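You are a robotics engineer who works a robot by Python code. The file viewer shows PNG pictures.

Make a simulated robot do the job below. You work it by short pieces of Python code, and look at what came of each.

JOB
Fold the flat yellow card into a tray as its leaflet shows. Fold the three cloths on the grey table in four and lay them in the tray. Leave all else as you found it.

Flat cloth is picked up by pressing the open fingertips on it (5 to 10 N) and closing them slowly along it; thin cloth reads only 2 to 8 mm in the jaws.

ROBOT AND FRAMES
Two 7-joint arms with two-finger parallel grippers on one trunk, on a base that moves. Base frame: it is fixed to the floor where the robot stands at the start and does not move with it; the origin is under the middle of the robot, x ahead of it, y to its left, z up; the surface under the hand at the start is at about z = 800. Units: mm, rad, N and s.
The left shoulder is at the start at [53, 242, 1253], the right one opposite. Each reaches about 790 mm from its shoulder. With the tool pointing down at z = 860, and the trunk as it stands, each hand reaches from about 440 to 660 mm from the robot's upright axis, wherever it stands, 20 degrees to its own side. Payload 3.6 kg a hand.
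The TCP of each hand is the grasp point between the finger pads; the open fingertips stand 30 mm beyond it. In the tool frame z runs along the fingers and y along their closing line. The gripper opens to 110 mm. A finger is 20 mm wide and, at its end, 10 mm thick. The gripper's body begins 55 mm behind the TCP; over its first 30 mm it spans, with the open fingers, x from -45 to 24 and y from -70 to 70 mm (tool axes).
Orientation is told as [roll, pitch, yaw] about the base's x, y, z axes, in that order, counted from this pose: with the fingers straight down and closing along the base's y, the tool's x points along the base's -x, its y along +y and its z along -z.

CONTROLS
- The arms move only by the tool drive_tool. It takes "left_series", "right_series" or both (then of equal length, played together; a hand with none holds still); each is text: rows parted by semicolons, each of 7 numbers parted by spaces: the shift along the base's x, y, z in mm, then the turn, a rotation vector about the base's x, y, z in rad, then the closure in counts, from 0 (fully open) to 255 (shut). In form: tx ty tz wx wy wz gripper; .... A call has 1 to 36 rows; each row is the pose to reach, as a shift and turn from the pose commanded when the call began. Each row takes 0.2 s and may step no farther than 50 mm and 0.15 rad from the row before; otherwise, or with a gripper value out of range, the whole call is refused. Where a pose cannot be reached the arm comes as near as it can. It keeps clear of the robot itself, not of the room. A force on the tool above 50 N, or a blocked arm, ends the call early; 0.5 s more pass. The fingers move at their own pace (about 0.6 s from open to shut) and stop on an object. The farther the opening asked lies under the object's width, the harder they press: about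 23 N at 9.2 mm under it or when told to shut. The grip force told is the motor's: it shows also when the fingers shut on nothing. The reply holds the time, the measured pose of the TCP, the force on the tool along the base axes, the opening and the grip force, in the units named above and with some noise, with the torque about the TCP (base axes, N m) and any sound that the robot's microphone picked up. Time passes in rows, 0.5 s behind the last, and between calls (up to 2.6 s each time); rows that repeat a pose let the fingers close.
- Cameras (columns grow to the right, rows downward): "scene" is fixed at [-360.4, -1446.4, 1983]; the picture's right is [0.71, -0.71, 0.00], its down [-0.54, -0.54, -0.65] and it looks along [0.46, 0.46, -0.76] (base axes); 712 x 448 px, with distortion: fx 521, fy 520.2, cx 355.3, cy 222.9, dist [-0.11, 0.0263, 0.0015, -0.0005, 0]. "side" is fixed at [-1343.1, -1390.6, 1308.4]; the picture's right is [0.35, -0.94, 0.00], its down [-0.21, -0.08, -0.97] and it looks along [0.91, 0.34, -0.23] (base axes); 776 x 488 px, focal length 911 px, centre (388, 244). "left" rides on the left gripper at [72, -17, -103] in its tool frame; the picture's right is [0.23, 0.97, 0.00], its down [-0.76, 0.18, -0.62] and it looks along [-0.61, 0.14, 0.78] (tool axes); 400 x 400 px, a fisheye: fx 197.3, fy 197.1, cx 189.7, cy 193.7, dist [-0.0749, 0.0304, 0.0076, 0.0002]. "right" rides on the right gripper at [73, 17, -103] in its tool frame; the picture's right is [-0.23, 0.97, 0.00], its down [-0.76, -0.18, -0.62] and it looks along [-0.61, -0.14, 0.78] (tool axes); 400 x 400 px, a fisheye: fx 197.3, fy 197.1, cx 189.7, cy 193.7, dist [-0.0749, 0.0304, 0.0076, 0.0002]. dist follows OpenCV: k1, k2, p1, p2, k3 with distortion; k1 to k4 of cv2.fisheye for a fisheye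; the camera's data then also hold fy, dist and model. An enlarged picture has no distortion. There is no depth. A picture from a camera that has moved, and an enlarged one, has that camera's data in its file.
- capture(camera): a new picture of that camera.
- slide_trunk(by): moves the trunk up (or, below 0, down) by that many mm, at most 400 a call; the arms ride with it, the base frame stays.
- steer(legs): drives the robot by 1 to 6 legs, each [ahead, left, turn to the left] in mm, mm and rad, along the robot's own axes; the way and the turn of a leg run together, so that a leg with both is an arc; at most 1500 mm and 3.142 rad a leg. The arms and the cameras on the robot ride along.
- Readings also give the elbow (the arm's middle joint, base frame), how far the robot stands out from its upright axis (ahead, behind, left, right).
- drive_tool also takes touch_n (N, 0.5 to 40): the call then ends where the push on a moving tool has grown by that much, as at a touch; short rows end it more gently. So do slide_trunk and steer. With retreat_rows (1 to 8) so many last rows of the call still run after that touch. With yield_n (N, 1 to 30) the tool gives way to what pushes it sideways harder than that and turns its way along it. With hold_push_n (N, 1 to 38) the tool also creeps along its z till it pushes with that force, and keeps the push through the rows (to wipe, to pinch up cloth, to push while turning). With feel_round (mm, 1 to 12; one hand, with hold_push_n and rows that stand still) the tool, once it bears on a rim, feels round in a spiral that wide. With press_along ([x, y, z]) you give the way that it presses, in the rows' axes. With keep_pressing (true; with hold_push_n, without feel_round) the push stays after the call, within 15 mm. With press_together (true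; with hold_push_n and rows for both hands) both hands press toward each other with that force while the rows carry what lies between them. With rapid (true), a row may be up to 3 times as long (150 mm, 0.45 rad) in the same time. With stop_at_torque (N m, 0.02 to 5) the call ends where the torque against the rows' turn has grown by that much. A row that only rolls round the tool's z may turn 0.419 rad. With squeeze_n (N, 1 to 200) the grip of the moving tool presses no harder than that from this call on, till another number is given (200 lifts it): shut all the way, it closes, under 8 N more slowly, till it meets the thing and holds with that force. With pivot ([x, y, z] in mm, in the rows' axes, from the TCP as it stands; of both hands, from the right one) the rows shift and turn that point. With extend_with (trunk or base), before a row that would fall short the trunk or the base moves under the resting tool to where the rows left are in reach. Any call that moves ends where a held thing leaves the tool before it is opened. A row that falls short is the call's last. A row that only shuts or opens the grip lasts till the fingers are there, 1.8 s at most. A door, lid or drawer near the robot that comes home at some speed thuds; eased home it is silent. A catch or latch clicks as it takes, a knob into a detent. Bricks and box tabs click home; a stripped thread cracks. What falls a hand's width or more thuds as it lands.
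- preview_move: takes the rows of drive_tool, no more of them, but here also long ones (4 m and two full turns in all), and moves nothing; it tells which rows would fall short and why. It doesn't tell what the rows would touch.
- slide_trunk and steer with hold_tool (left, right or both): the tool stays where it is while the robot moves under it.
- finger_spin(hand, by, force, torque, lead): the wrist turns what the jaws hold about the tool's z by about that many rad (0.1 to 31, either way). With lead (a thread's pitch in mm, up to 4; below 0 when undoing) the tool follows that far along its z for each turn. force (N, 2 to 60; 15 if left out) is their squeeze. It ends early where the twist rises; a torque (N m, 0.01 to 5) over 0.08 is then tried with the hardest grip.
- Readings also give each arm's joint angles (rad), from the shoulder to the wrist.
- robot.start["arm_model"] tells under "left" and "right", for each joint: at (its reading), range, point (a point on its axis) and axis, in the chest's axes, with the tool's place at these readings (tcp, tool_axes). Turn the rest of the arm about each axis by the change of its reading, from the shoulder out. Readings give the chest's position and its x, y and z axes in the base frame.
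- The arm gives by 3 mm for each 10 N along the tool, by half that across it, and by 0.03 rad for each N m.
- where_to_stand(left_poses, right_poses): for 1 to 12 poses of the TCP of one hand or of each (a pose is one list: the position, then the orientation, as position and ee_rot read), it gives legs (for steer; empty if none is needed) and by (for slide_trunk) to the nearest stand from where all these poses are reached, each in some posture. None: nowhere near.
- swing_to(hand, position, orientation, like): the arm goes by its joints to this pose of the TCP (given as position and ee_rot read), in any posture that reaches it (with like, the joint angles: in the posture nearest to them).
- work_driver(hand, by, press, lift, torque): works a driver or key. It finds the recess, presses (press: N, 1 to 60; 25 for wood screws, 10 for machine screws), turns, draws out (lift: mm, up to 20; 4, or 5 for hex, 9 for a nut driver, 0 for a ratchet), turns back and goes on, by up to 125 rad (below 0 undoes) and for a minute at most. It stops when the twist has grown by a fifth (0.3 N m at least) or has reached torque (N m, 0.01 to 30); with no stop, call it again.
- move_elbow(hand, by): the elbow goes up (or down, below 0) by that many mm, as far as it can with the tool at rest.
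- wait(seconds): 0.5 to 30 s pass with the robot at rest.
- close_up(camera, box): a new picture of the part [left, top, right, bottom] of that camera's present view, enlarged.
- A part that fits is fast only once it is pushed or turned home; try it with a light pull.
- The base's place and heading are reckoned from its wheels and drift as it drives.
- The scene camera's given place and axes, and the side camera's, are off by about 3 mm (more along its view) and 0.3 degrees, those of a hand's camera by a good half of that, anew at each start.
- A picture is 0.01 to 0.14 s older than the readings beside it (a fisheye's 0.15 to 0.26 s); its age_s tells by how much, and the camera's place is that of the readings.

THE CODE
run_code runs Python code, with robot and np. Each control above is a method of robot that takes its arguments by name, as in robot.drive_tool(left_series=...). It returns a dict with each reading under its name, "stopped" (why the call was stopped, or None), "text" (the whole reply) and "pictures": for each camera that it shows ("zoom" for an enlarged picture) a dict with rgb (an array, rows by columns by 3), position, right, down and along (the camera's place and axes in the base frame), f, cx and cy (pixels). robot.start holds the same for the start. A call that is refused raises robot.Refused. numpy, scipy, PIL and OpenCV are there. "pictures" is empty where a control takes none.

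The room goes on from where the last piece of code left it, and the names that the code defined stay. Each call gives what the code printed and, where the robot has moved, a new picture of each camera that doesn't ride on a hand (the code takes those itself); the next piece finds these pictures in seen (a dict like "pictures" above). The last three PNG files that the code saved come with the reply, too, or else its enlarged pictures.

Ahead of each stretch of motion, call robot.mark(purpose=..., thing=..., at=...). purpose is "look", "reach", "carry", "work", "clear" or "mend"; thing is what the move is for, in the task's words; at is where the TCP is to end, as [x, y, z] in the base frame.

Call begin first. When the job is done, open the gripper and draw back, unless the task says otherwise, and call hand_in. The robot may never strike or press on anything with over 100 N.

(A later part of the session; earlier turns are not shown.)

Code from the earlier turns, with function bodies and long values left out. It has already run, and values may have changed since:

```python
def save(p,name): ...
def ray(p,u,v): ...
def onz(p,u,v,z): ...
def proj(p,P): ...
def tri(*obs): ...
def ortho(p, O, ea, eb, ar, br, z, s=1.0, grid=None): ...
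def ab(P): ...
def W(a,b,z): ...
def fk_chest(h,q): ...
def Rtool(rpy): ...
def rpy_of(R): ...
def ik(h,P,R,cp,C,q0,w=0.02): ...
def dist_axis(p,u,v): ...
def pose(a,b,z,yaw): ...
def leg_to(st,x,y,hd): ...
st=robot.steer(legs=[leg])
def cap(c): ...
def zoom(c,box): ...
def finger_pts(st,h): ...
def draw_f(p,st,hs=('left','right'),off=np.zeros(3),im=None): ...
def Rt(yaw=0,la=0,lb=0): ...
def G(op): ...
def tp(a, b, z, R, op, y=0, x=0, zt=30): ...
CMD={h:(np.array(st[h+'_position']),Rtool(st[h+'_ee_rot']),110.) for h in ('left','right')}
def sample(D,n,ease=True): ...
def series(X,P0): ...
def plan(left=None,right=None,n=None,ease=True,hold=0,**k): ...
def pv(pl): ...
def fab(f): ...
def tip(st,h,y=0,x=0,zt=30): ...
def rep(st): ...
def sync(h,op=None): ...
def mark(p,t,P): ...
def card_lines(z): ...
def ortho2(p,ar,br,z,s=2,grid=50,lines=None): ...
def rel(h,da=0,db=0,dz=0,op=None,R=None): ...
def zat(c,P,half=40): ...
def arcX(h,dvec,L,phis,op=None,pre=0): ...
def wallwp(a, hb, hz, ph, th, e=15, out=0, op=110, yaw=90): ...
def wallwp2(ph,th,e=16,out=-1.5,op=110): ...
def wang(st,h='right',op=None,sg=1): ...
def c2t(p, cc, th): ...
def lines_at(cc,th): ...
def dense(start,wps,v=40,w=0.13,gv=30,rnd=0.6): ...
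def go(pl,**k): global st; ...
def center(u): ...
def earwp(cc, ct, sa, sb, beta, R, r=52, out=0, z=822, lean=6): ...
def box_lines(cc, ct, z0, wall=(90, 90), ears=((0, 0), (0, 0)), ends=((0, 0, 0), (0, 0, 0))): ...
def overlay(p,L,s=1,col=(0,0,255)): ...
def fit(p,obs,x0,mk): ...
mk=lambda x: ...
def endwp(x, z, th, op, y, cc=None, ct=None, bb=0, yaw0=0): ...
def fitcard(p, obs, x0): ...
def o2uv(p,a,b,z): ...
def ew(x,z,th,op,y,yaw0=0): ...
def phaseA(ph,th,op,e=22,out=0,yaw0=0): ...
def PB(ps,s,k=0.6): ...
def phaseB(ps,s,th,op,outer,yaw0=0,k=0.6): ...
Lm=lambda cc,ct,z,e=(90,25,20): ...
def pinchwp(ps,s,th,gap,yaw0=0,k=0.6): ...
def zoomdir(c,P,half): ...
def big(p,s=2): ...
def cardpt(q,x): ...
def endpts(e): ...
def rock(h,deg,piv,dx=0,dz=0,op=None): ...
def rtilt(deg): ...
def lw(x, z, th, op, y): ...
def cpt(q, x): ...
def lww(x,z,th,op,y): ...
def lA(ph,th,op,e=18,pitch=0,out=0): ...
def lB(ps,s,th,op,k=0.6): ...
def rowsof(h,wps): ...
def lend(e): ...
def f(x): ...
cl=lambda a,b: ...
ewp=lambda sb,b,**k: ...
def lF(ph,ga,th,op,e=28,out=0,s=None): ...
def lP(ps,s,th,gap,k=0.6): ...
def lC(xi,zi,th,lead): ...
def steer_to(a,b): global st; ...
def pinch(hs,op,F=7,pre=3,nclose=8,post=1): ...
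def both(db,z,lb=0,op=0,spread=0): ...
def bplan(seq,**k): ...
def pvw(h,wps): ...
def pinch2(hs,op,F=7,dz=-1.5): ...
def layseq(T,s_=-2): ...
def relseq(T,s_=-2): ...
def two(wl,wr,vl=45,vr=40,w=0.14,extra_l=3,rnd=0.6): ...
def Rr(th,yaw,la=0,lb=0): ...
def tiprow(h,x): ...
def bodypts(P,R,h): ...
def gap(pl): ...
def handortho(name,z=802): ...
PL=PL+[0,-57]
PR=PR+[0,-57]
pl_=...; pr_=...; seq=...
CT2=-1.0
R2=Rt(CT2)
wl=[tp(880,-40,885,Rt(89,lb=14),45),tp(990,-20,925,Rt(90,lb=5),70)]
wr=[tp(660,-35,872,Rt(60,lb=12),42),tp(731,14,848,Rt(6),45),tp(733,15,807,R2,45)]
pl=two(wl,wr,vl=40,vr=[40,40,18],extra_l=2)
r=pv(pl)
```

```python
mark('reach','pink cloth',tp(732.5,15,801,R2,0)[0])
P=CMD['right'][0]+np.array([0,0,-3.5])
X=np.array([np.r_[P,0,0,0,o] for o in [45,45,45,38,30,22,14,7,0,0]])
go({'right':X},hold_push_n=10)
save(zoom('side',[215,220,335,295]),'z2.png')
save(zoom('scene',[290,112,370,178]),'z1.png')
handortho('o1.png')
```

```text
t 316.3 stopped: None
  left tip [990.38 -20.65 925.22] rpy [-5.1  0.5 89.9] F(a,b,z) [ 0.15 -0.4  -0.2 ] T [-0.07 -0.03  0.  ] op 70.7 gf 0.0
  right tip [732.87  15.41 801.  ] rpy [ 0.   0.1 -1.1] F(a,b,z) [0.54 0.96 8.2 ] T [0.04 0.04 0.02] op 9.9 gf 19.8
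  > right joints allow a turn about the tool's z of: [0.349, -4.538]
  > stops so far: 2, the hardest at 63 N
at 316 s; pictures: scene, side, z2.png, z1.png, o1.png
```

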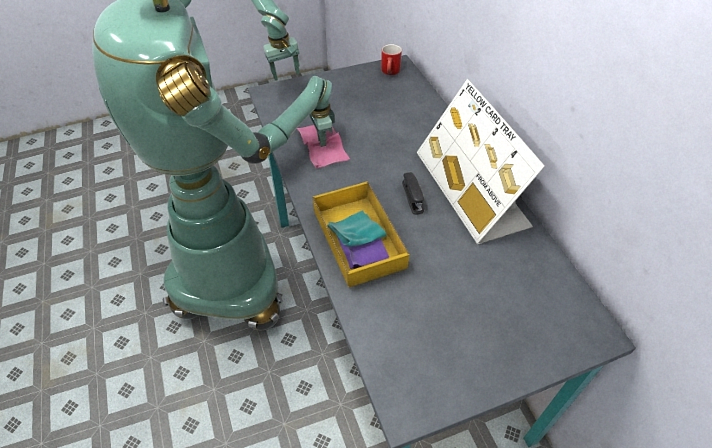

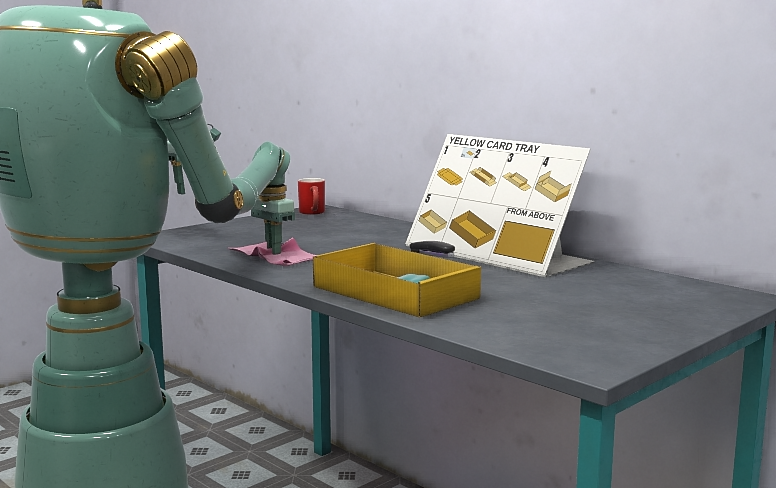

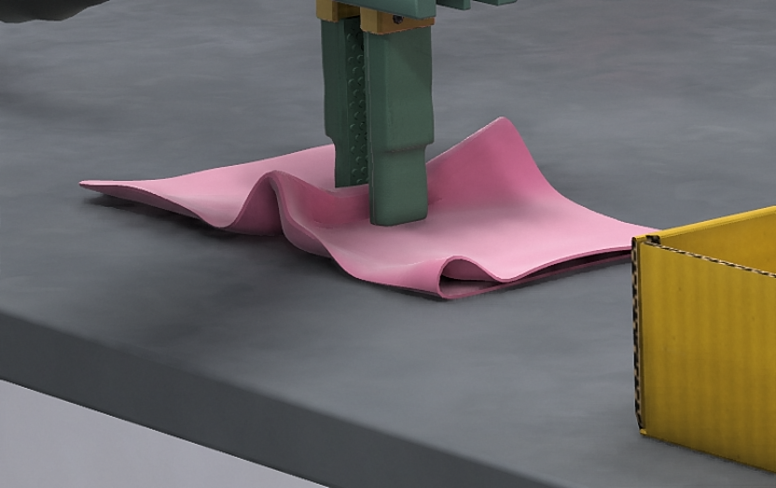

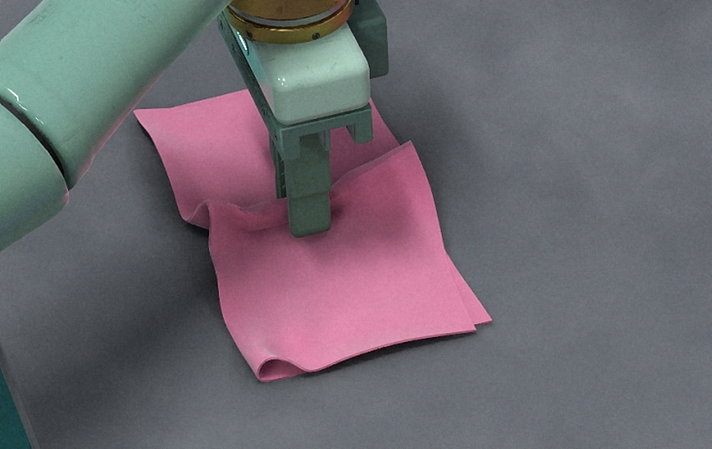

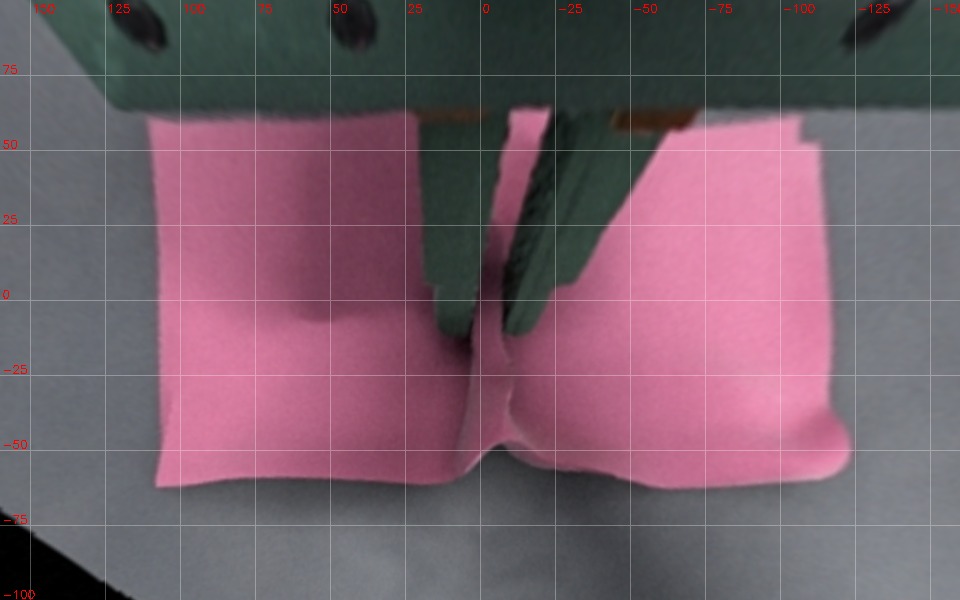

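```python
t_=tip(st,'right')
mark('mend','pink cloth',tp(t_[0]-5,t_[1],801,R2,0)[0])
P,R_,o=CMD['right']; CMD['right']=(P+np.array([0,0,-2.5]),R_,10)
go(plan(right=[tp(t_[0],t_[1],805,R2,12),tp(t_[0]-5,t_[1],807,R2,26),tp(t_[0]-5,t_[1],804,R2,26)],v=5,gv=8,rnd=0.2))
save(zoom('side',[235,225,315,280]),'z0.png')
P=CMD['right'][0]+np.array([0,0,-2])
X=np.array([np.r_[P,0,0,0,o] for o in [26,26,26,20,14,7,0,0]])
go({'right':X},hold_push_n=10)
save(zoom('side',[215,220,335,295]),'z2.png')
handortho('o1.png')
```

```text
t 318.0 stopped: None
  left tip [990.32 -20.36 925.21] rpy [-5.   0.5 89.9] F(a,b,z) [-0.03 -0.31 -0.2 ] T [-0.05 -0.01  0.  ] op 70.7 gf 0.1
  right tip [727.82  14.6  803.  ] rpy [ 0.1  0.  -1.1] F(a,b,z) [0.16 0.36 0.4 ] T [ 0.05 -0.    0.  ] op 25.8 gf 0.1
  > right joints allow a turn about the tool's z of: [0.349, -4.538]
  > stops so far: 2, the hardest at 63 N
t 319.9 stopped: None
  left tip [990.52 -20.6  925.22] rpy [-5.1  0.5 89.9] F(a,b,z) [ 0.37 -0.39 -0.2 ] T [-0.07 -0.05  0.  ] op 70.7 gf 0.0
  right tip [728.51  15.35 801.4 ] rpy [ 0.3 -0.3 -1.1] F(a,b,z) [ 1.88  1.02 10.2 ] T [0.05 0.03 0.02] op 8.8 gf 20.0
  > right joints allow a turn about the tool's z of: [0.524, -4.538]
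  > stops so far: 2, the hardest at 63 N
at 320 s; pictures: scene, side, z0.png, z2.png, o1.png
```

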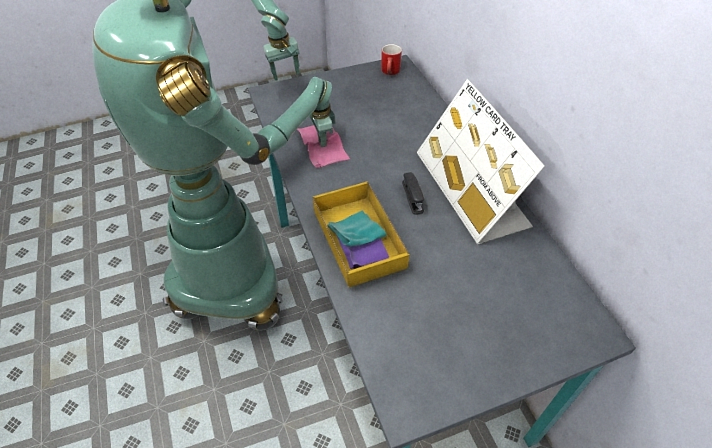

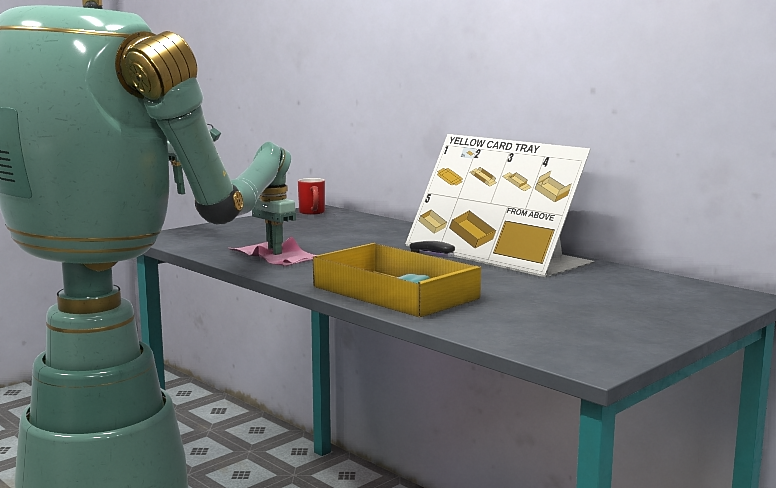

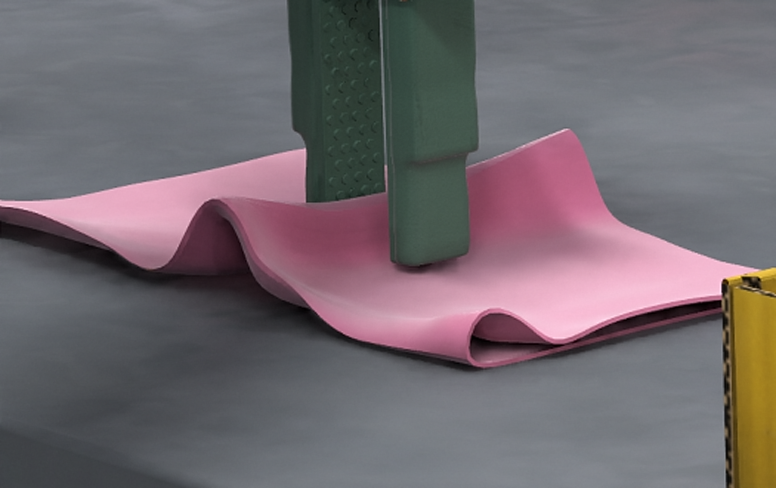

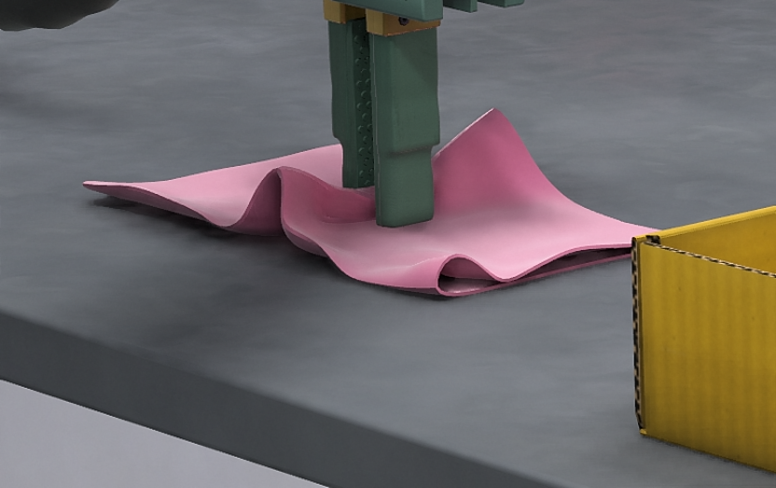

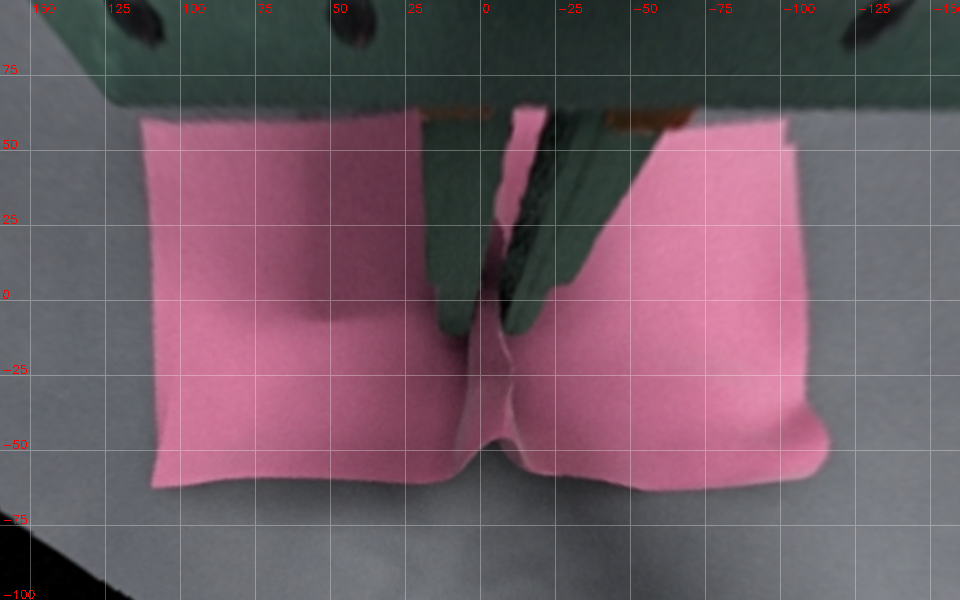

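```python
t_=tip(st,'right')
mark('mend','pink cloth',tp(t_[0]-1,t_[1],811,R2,0)[0])
P,R_,o=CMD['right']; CMD['right']=(P+np.array([0,0,-2.5]),R_,9)
go(plan(right=[tp(t_[0],t_[1],806,R2,12),tp(t_[0]-1,t_[1],809,R2,44),tp(t_[0]-1,t_[1],804,R2,44)],v=5,gv=16,rnd=0.2))
P=CMD['right'][0]+np.array([0,0,-2])
X=np.array([np.r_[P,0,0,0,o] for o in [44,44,44,37,30,24,18]])
go({'right':X},hold_push_n=10)
save(zoom('side',[215,220,335,295]),'z2.png')
save(zoom('scene',[290,112,370,178]),'z1.png')
handortho('o1.png')
```

```text
resync right [-0.5   0.02 -1.6 ]
t 321.3 stopped: None
  left tip [990.36 -20.27 925.11] rpy [-5.   0.5 89.9] F(a,b,z) [ 0.16 -0.62 -0.2 ] T [-0.09 -0.03  0.01] op 70.7 gf 0.0
  right tip [726.87  15.1  802.4 ] rpy [-0.3  0.5 -0.7] F(a,b,z) [0.16 0.36 0.4 ] T [ 0.05 -0.    0.01] op 43.5 gf 0.1
  > right joints allow a turn about the tool's z of: [0.349, -4.538]
  > stops so far: 2, the hardest at 63 N
t 328.3 stopped: None
  left tip [990.02 -20.55 925.31] rpy [-5.   0.5 89.9] F(a,b,z) [ 0.42 -0.52 -0.2 ] T [-0.08 -0.05  0.  ] op 70.7 gf 0.0
  right tip [727.5   15.41 801.1 ] rpy [-0.2  0.1 -0.8] F(a,b,z) [0.25 0.55 8.4 ] T [0.08 0.04 0.02] op 18.6 gf 1.0
  > right joints allow a turn about the tool's z of: [0.349, -4.538]
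  > stops so far: 2, the hardest at 63 N
at 328 s; pictures: scene, side, z2.png, z1.png, o1.png
```

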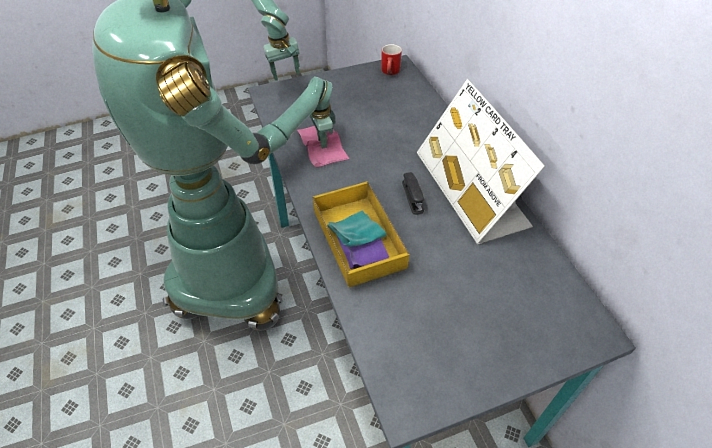

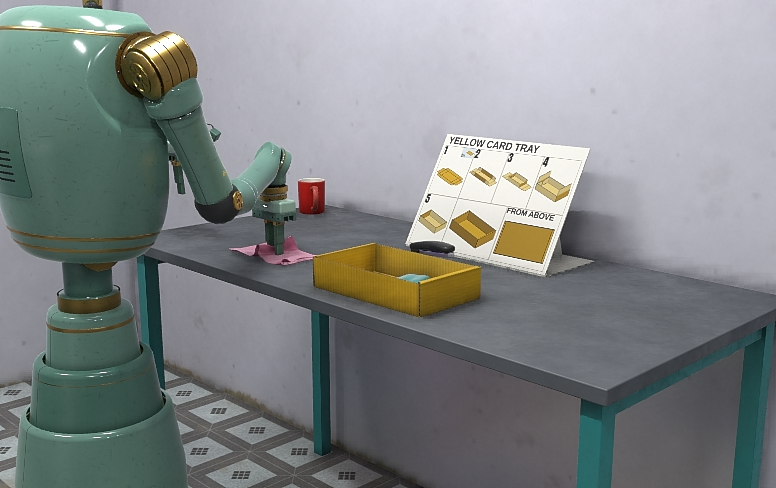

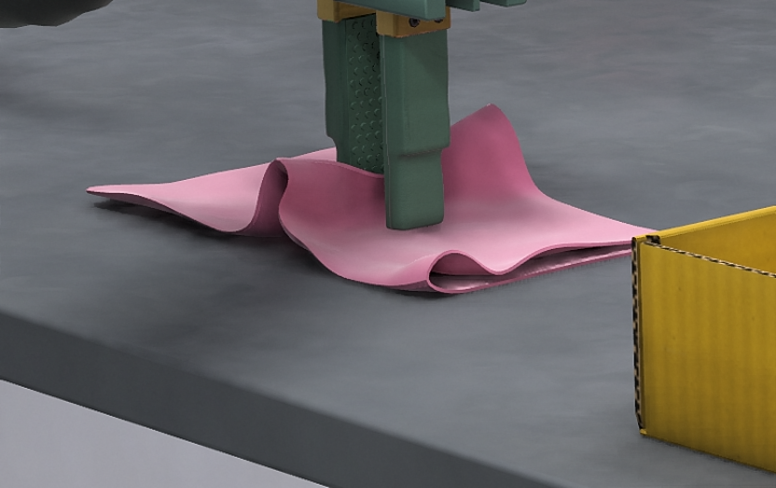

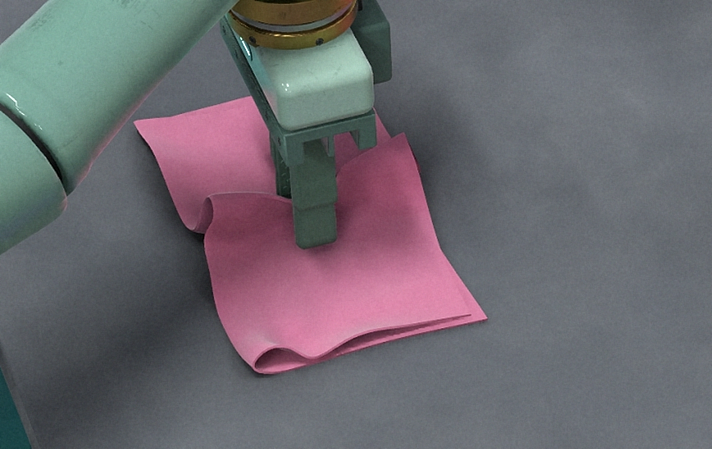

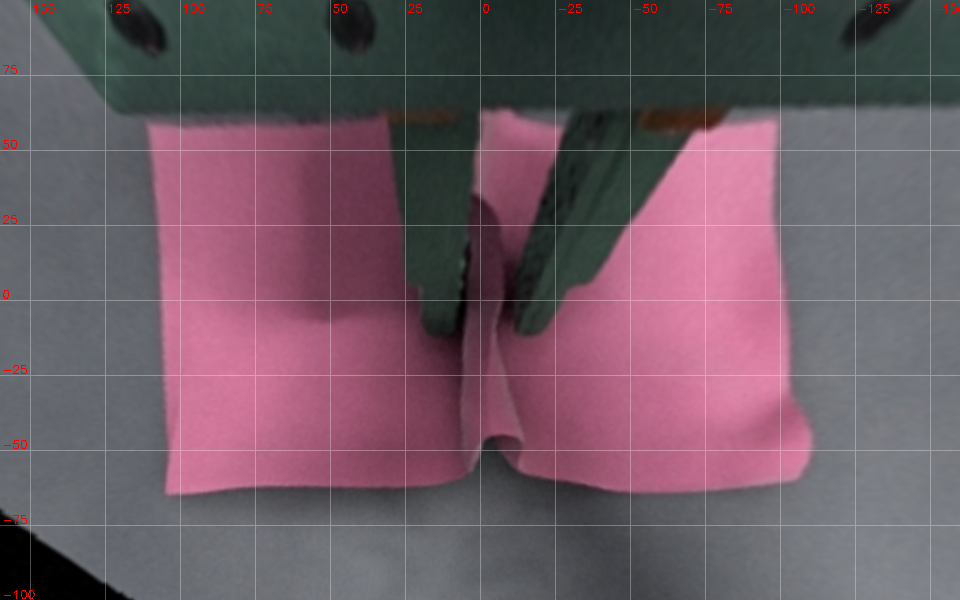

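```python
t_=tip(st,'right')
mark('reach','pink cloth',tp(t_[0]+1,t_[1],804,R2,0)[0])
P,R_,o=CMD['right']; CMD['right']=(P+np.array([0,0,-2.5]),R_,18)
P1=tp(t_[0]+0.5,t_[1],804,R2,0)[0]
X=np.array([np.r_[P1,0,0,0,o] for o in [18,14,10,6,0,0]])
go({'right':X})
save(zoom('side',[215,220,335,295]),'z2.png')
handortho('o1.png')
```

```text
t 330.4 stopped: None
  left tip [989.92 -20.28 925.31] rpy [-5.   0.5 89.9] F(a,b,z) [ 0.37 -0.39 -0.5 ] T [-0.07 -0.06  0.01] op 70.7 gf 0.1
  right tip [726.93  14.7  802.9 ] rpy [-0.3  0.2 -0.8] F(a,b,z) [0.26 0.32 0.4 ] T [ 0.06 -0.05  0.  ] op 3.0 gf 22.9
  > right joints allow a turn about the tool's z of: [0.349, -4.538]
  > stops so far: 2, the hardest at 63 N
at 330 s; pictures: scene, side, z2.png, o1.png
```

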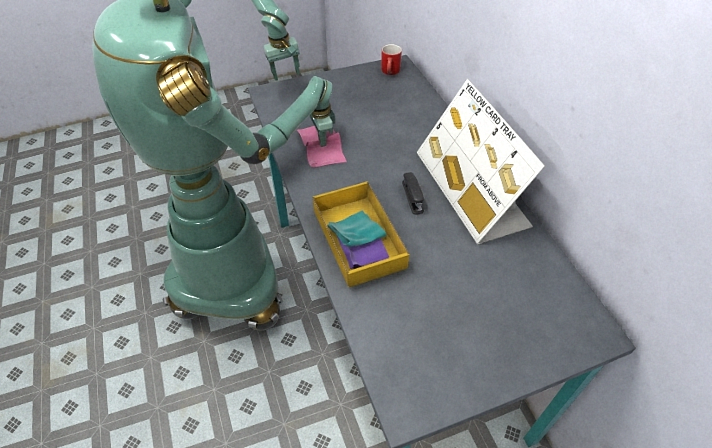

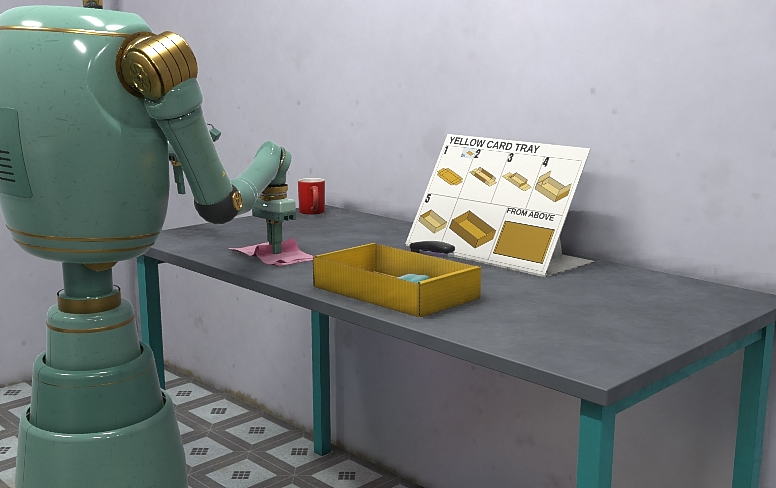

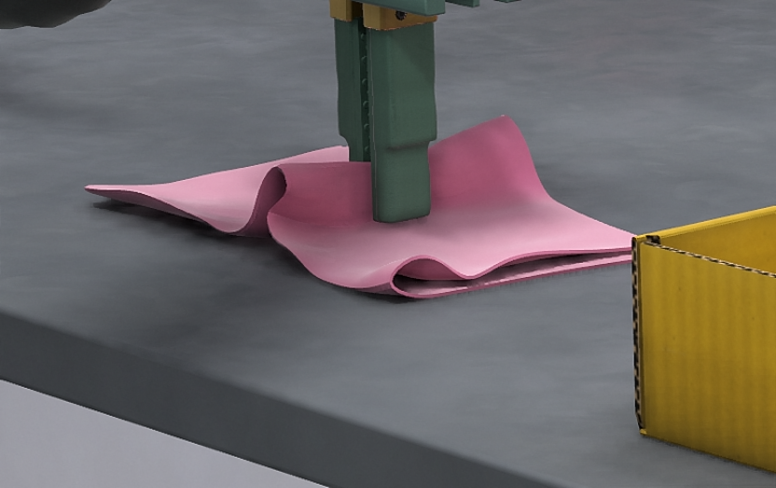

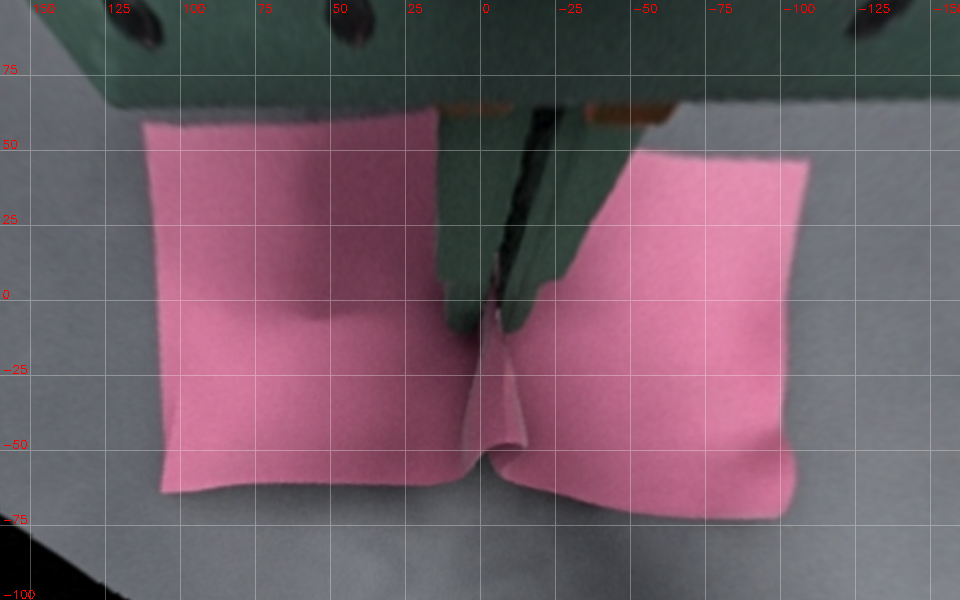

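```python
t_=tip(st,'right')
mark('work','pink cloth',tp(t_[0],t_[1],848,R2,0)[0])
go(plan(right=[tp(t_[0],t_[1],848,R2,0)],v=12))
save(zoom('side',[210,208,340,294]),'z2.png')
save(zoom('scene',[285,105,375,181]),'z1.png')
handortho('o1.png')
```

```text
resync right [-0.95 -0.4  -1.9 ]
t 332.0 stopped: None
  left tip [989.87 -20.15 925.11] rpy [-5.   0.5 89.9] F(a,b,z) [ 0.42 -0.52 -0.5 ] T [-0.08 -0.06  0.01] op 70.7 gf 0.1
  right tip [725.83  14.15 846.1 ] rpy [-0.3  0.3 -0.8] F(a,b,z) [-0.06  0.36  0.1 ] T [0.05 0.01 0.  ] op 3.0 gf 22.8
  > right joints allow a turn about the tool's z of: [0.0, -4.712]
  > stops so far: 2, the hardest at 63 N
at 332 s; pictures: scene, side, z2.png, z1.png, o1.png
```

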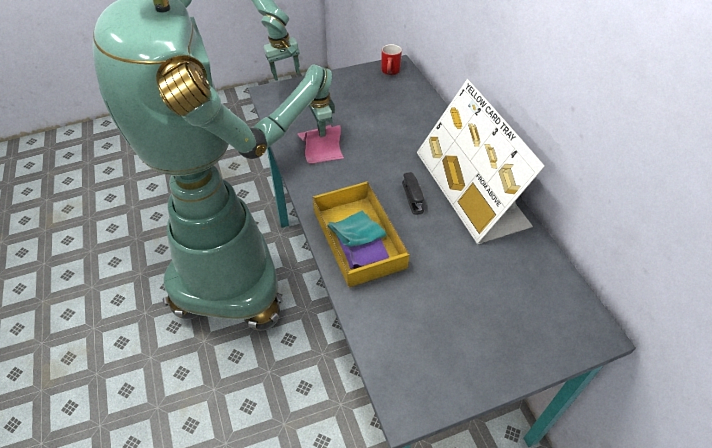

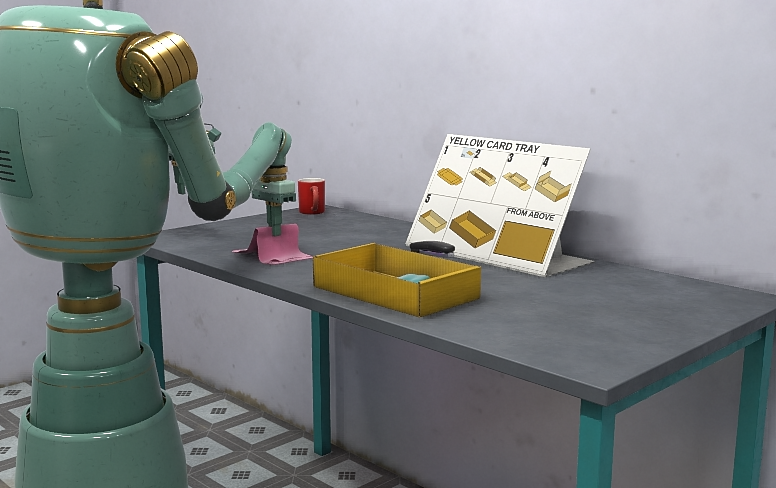

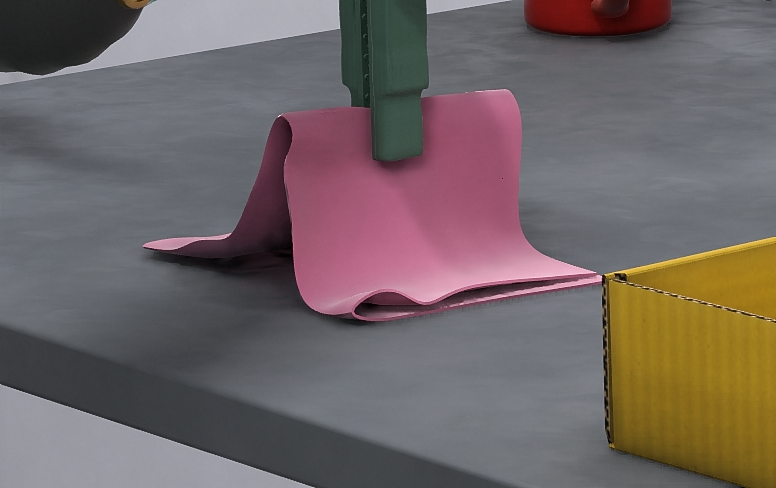

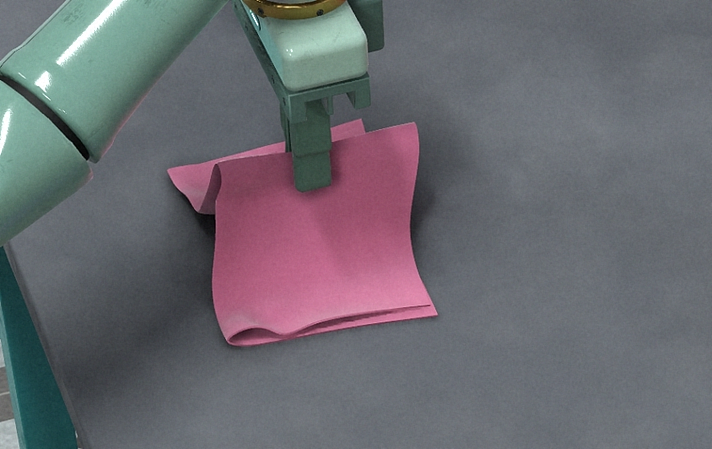

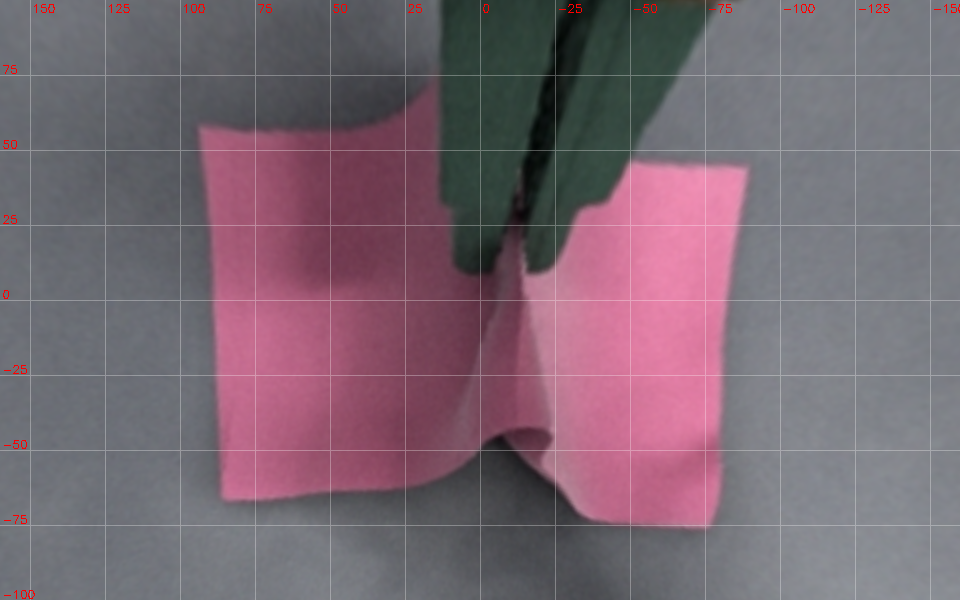

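```python
wr=[tp(720,12,945,Rt(0),0),tp(640,0,998,Rt(0),0),tp(420,-16,1000,Rt(0,la=-3),0),tp(320,-16,990,Rt(0,la=-7),0),tp(275,-16,968,Rt(0,la=-9),0)]
pl=plan(right=wr,v=[22,28,32,28,20],rnd=0.8)
r=pv(pl)
if 'every row is in reach' in r['text']:
    mark('carry','pink cloth',wr[-1][0])
    go(pl)
    zd=zoom('side',[310,185,490,310]); save(zd,'z2.png')
    zs=zoom('scene',[300,160,430,285]); save(zs,'z1.png')
    pr_=cap('right'); save(ortho2(pr_,(120,500),(-140,110),850,s=2.5,grid=25),'o2.png')
```

```text
23 rows: every row is in reach
t 338.3 stopped: None
  left tip [989.79 -20.33 925.31] rpy [-5.   0.5 89.9] F(a,b,z) [ 0.37 -0.39 -0.5 ] T [-0.07 -0.07  0.  ] op 70.7 gf 0.0
  right tip [275.22 -16.34 968.06] rpy [-8.8  0.  -0.2] F(a,b,z) [0.25 0.55 0.3 ] T [ 0.09  0.01 -0.01] op 3.0 gf 22.9
  > right joints allow a turn about the tool's z of: [1.92, -4.014]
  > stops so far: 2, the hardest at 63 N
at 339 s; pictures: scene, side, z2.png, z1.png, o2.png
```

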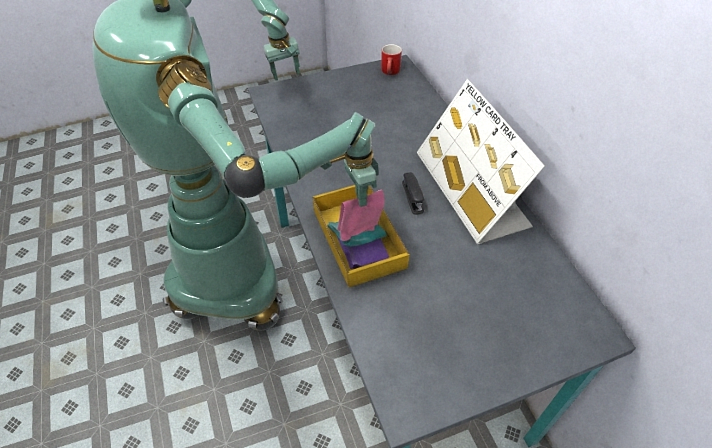

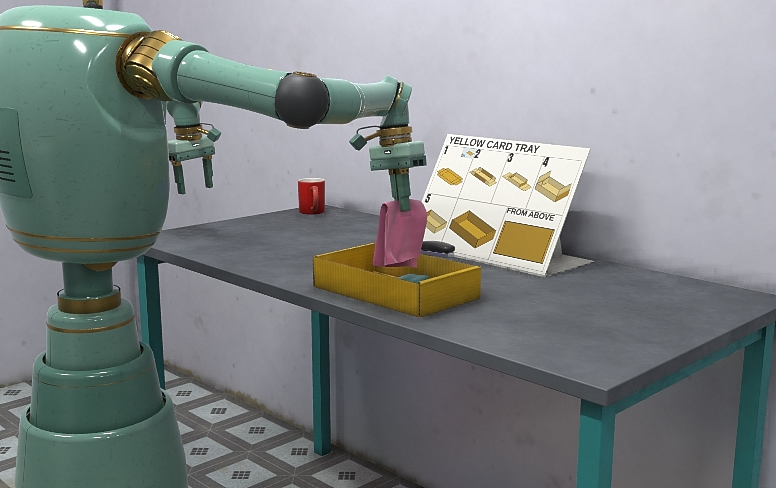

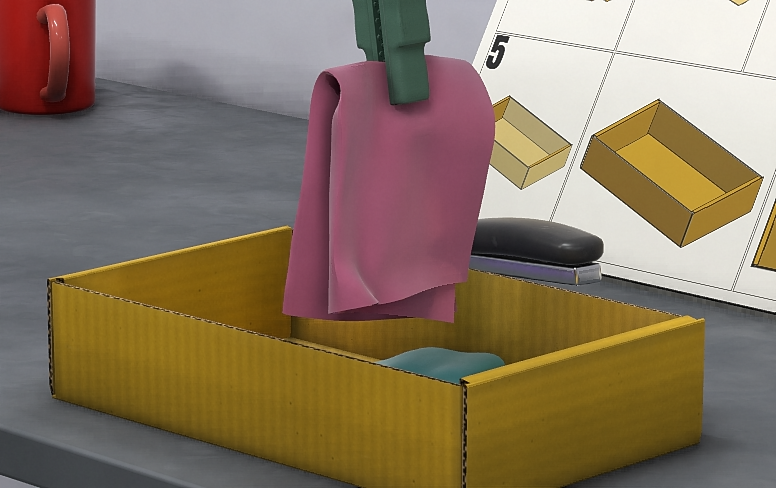

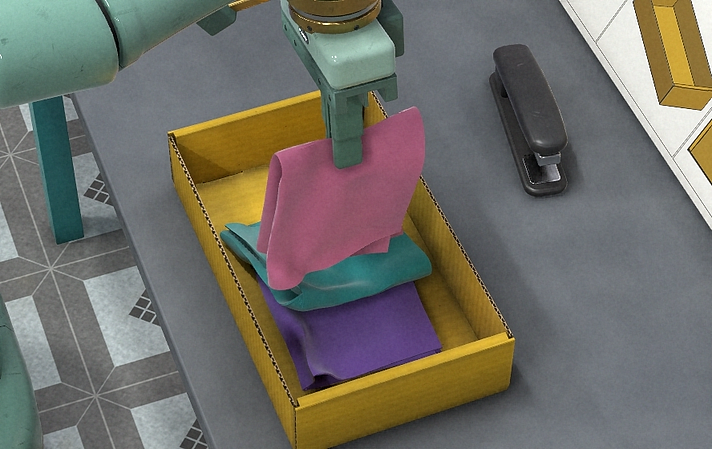

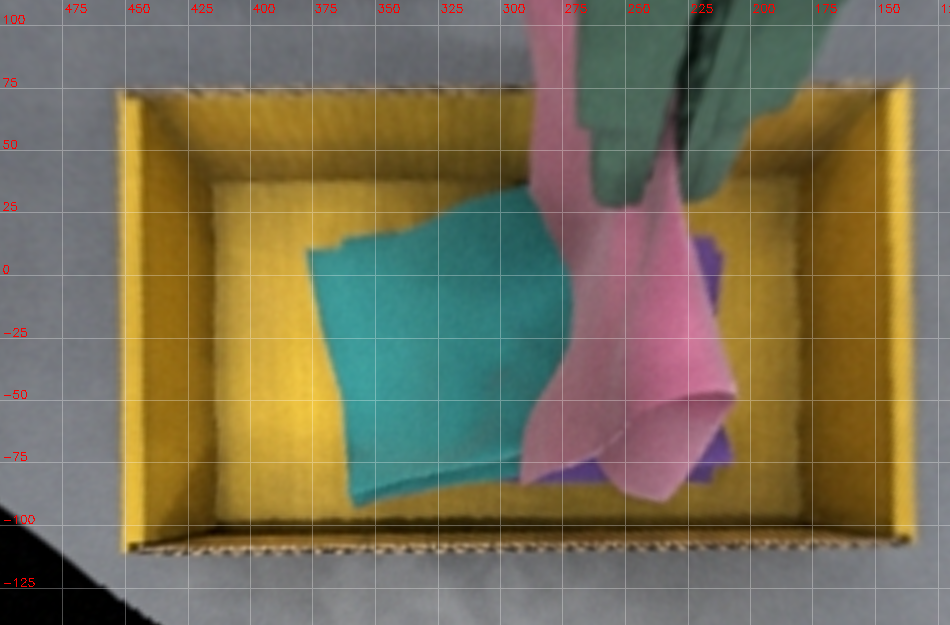

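```python
for nm,a_,b_ in [('front far',(467,281),(402,234)),('back far',(455,322),(388,251)),('front near',(330,313),(272,288)),('back near',(283,315),(257,251)),('teal far spine',(503,362),(430,270))]:
    X,e=tri((zd,*a_),(zs,*b_)); print(nm,ab(X).round(0),e)
X,e=tri((zd,395,104),(zs,348,167)); print('tip',ab(X).round(0),e)
save(zoom('side',[360,190,440,285]),'z2.png')
```

```text
front far [272.  26. 867.] [0.8, 0.8]
back far [273.  17. 848.] [2.3, 2.3]
front near [253. -90. 874.] [1.0, 1.0]
back near [295. -85. 866.] [2.1, 2.1]
teal far spine [266.  49. 820.] [0.0, 0.0]
tip [273. -23. 966.] [2.3, 2.3]
at 339 s; pictures: z2.png
```

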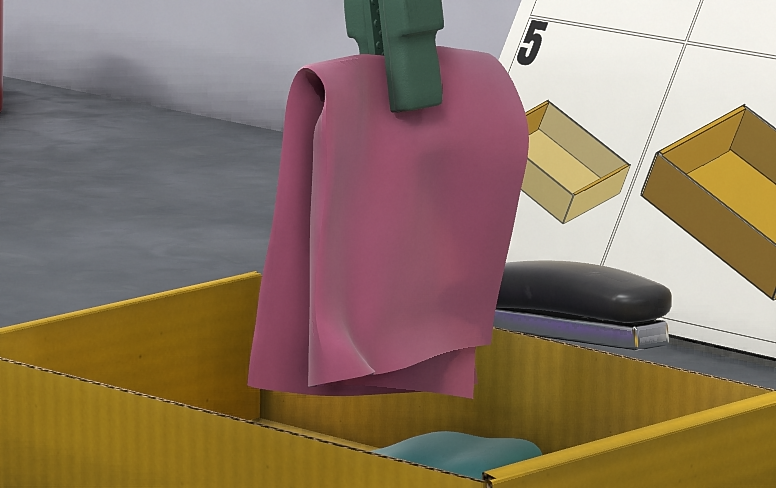

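```python
B=-12
wr=[tp(254,B,956,Rt(0,la=-10),0),tp(252,B,941,Rt(0,la=-11),0),tp(282,B,930,Rt(0,la=-14),0),tp(314,B,912,Rt(0,la=-17),0),tp(345,B,886,Rt(0,la=-20),0),tp(370,B,857,Rt(0,la=-23),0),tp(384,B,838,Rt(0,la=-24),0)]
pl=plan(right=wr,v=[14,10,16,16,16,16,14],rnd=0.4)
r=pv(pl)
if 'every row is in reach' in r['text']:
    mark('carry','pink cloth',wr[-1][0])
    go(pl)
    save(zoom('side',[310,215,470,315]),'z2.png')
    save(zoom('scene',[300,165,420,285]),'z1.png')
    pr_=cap('right')
    save(ortho2(pr_,(120,500),(-140,110),830,s=2.5,grid=25),'o2.png')
```

```text
17 rows: every row is in reach
t 342.7 stopped: None
  left tip [989.83 -20.24 925.31] rpy [-5.   0.5 89.9] F(a,b,z) [ 0.24 -0.44 -0.2 ] T [-0.06 -0.04  0.  ] op 70.7 gf 0.0
  right tip [384.39 -12.55 838.11] rpy [-23.6  -0.2   0. ] F(a,b,z) [-0.54  1.23  0.  ] T [ 0.16  0.09 -0.05] op 3.0 gf 22.5
  > right joints allow a turn about the tool's z of: [1.571, -4.363]
  > stops so far: 2, the hardest at 63 N
at 343 s; pictures: scene, side, z2.png, z1.png, o2.png
```

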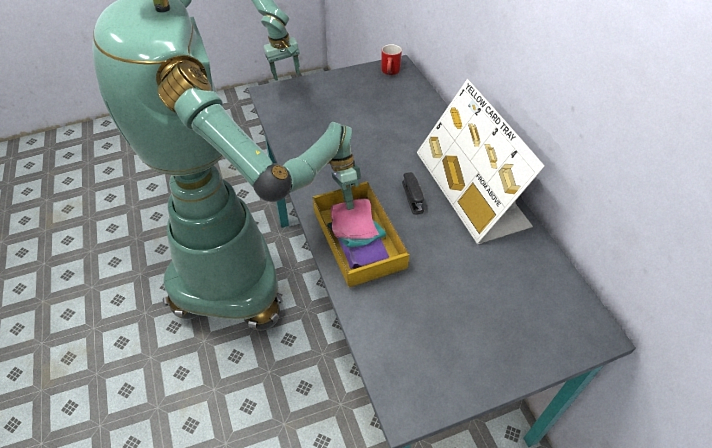

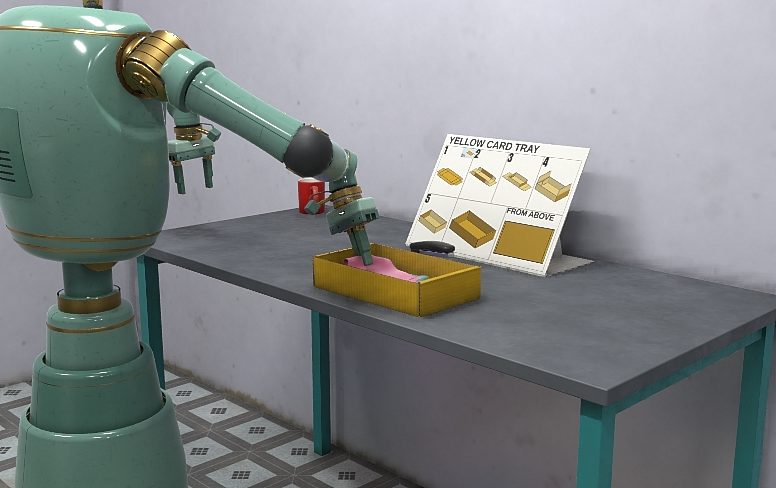

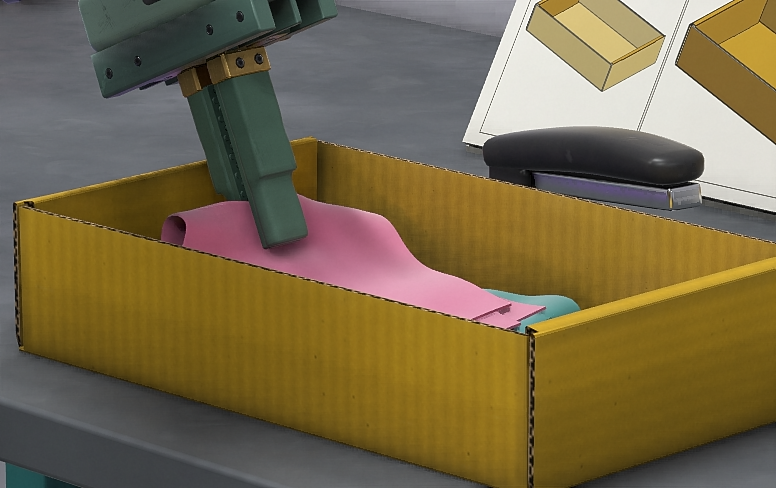

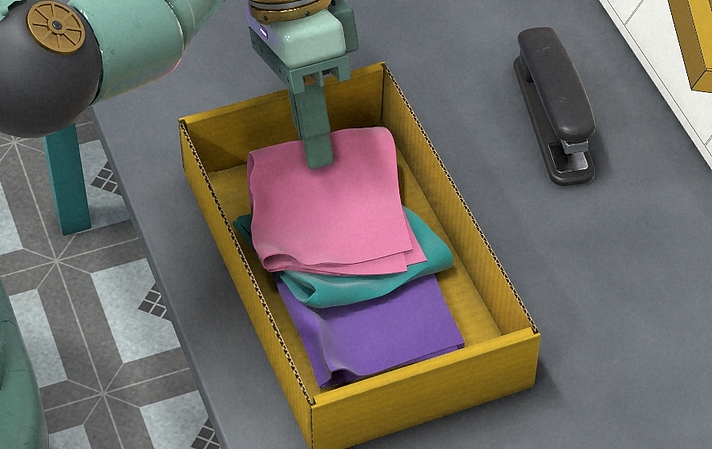

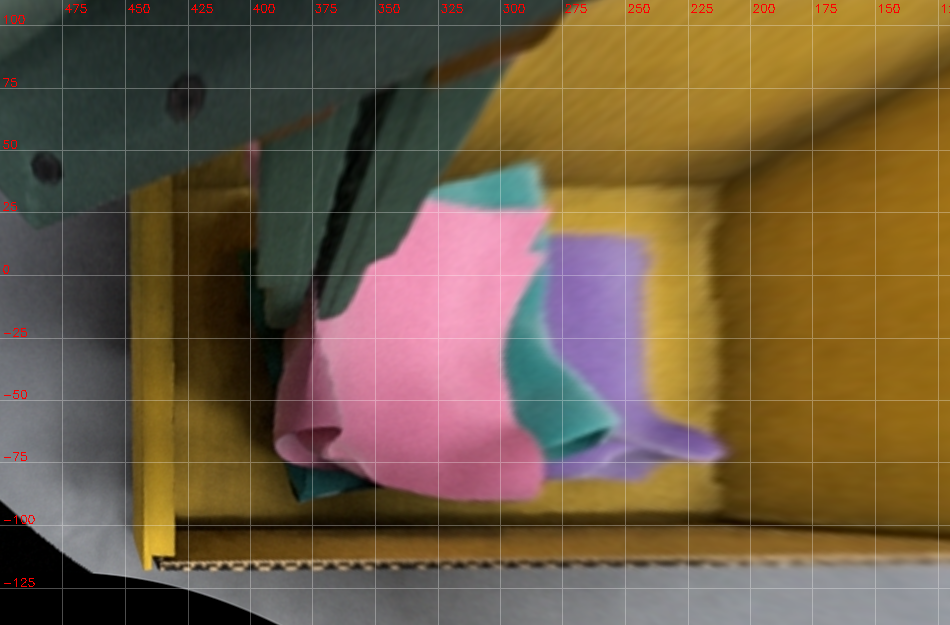

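```python
wr=[tp(382,B,833,Rt(0,la=-24),0),tp(382,B,834,Rt(0,la=-24),18),tp(389,B,856,Rt(0,la=-23),20),tp(398,B,885,Rt(0,la=-18),28),tp(430,-30,935,Rt(0,la=-8),60)]
pl=plan(right=wr,v=[8,16,14,20,30],gv=12,rnd=0.3)
r=pv(pl)
if 'every row is in reach' in r['text']:
    mark('clear','pink cloth',wr[-1][0])
    go(pl)
    save(zoom('side',[305,225,490,325]),'z2.png')
    save(zoom('scene',[300,175,420,290]),'z1.png')
    pr_=cap('right')
    save(ortho2(pr_,(120,500),(-140,110),828,s=2.5,grid=25),'o2.png')
```

```text
10 rows: every row is in reach
t 345.2 stopped: None
  left tip [989.79 -20.33 925.21] rpy [-5.   0.5 89.9] F(a,b,z) [ 0.42 -0.52 -0.2 ] T [-0.08 -0.05  0.  ] op 70.7 gf 0.1
  right tip [430.65 -30.5  936.1 ] rpy [-8.1  0.  -0.1] F(a,b,z) [0.06 0.63 0.1 ] T [ 0.08 -0.   -0.01] op 60.0 gf 0.0
  > right joints allow a turn about the tool's z of: [1.396, -4.712]
  > stops so far: 2, the hardest at 63 N
at 345 s; pictures: scene, side, z2.png, z1.png, o2.png
```

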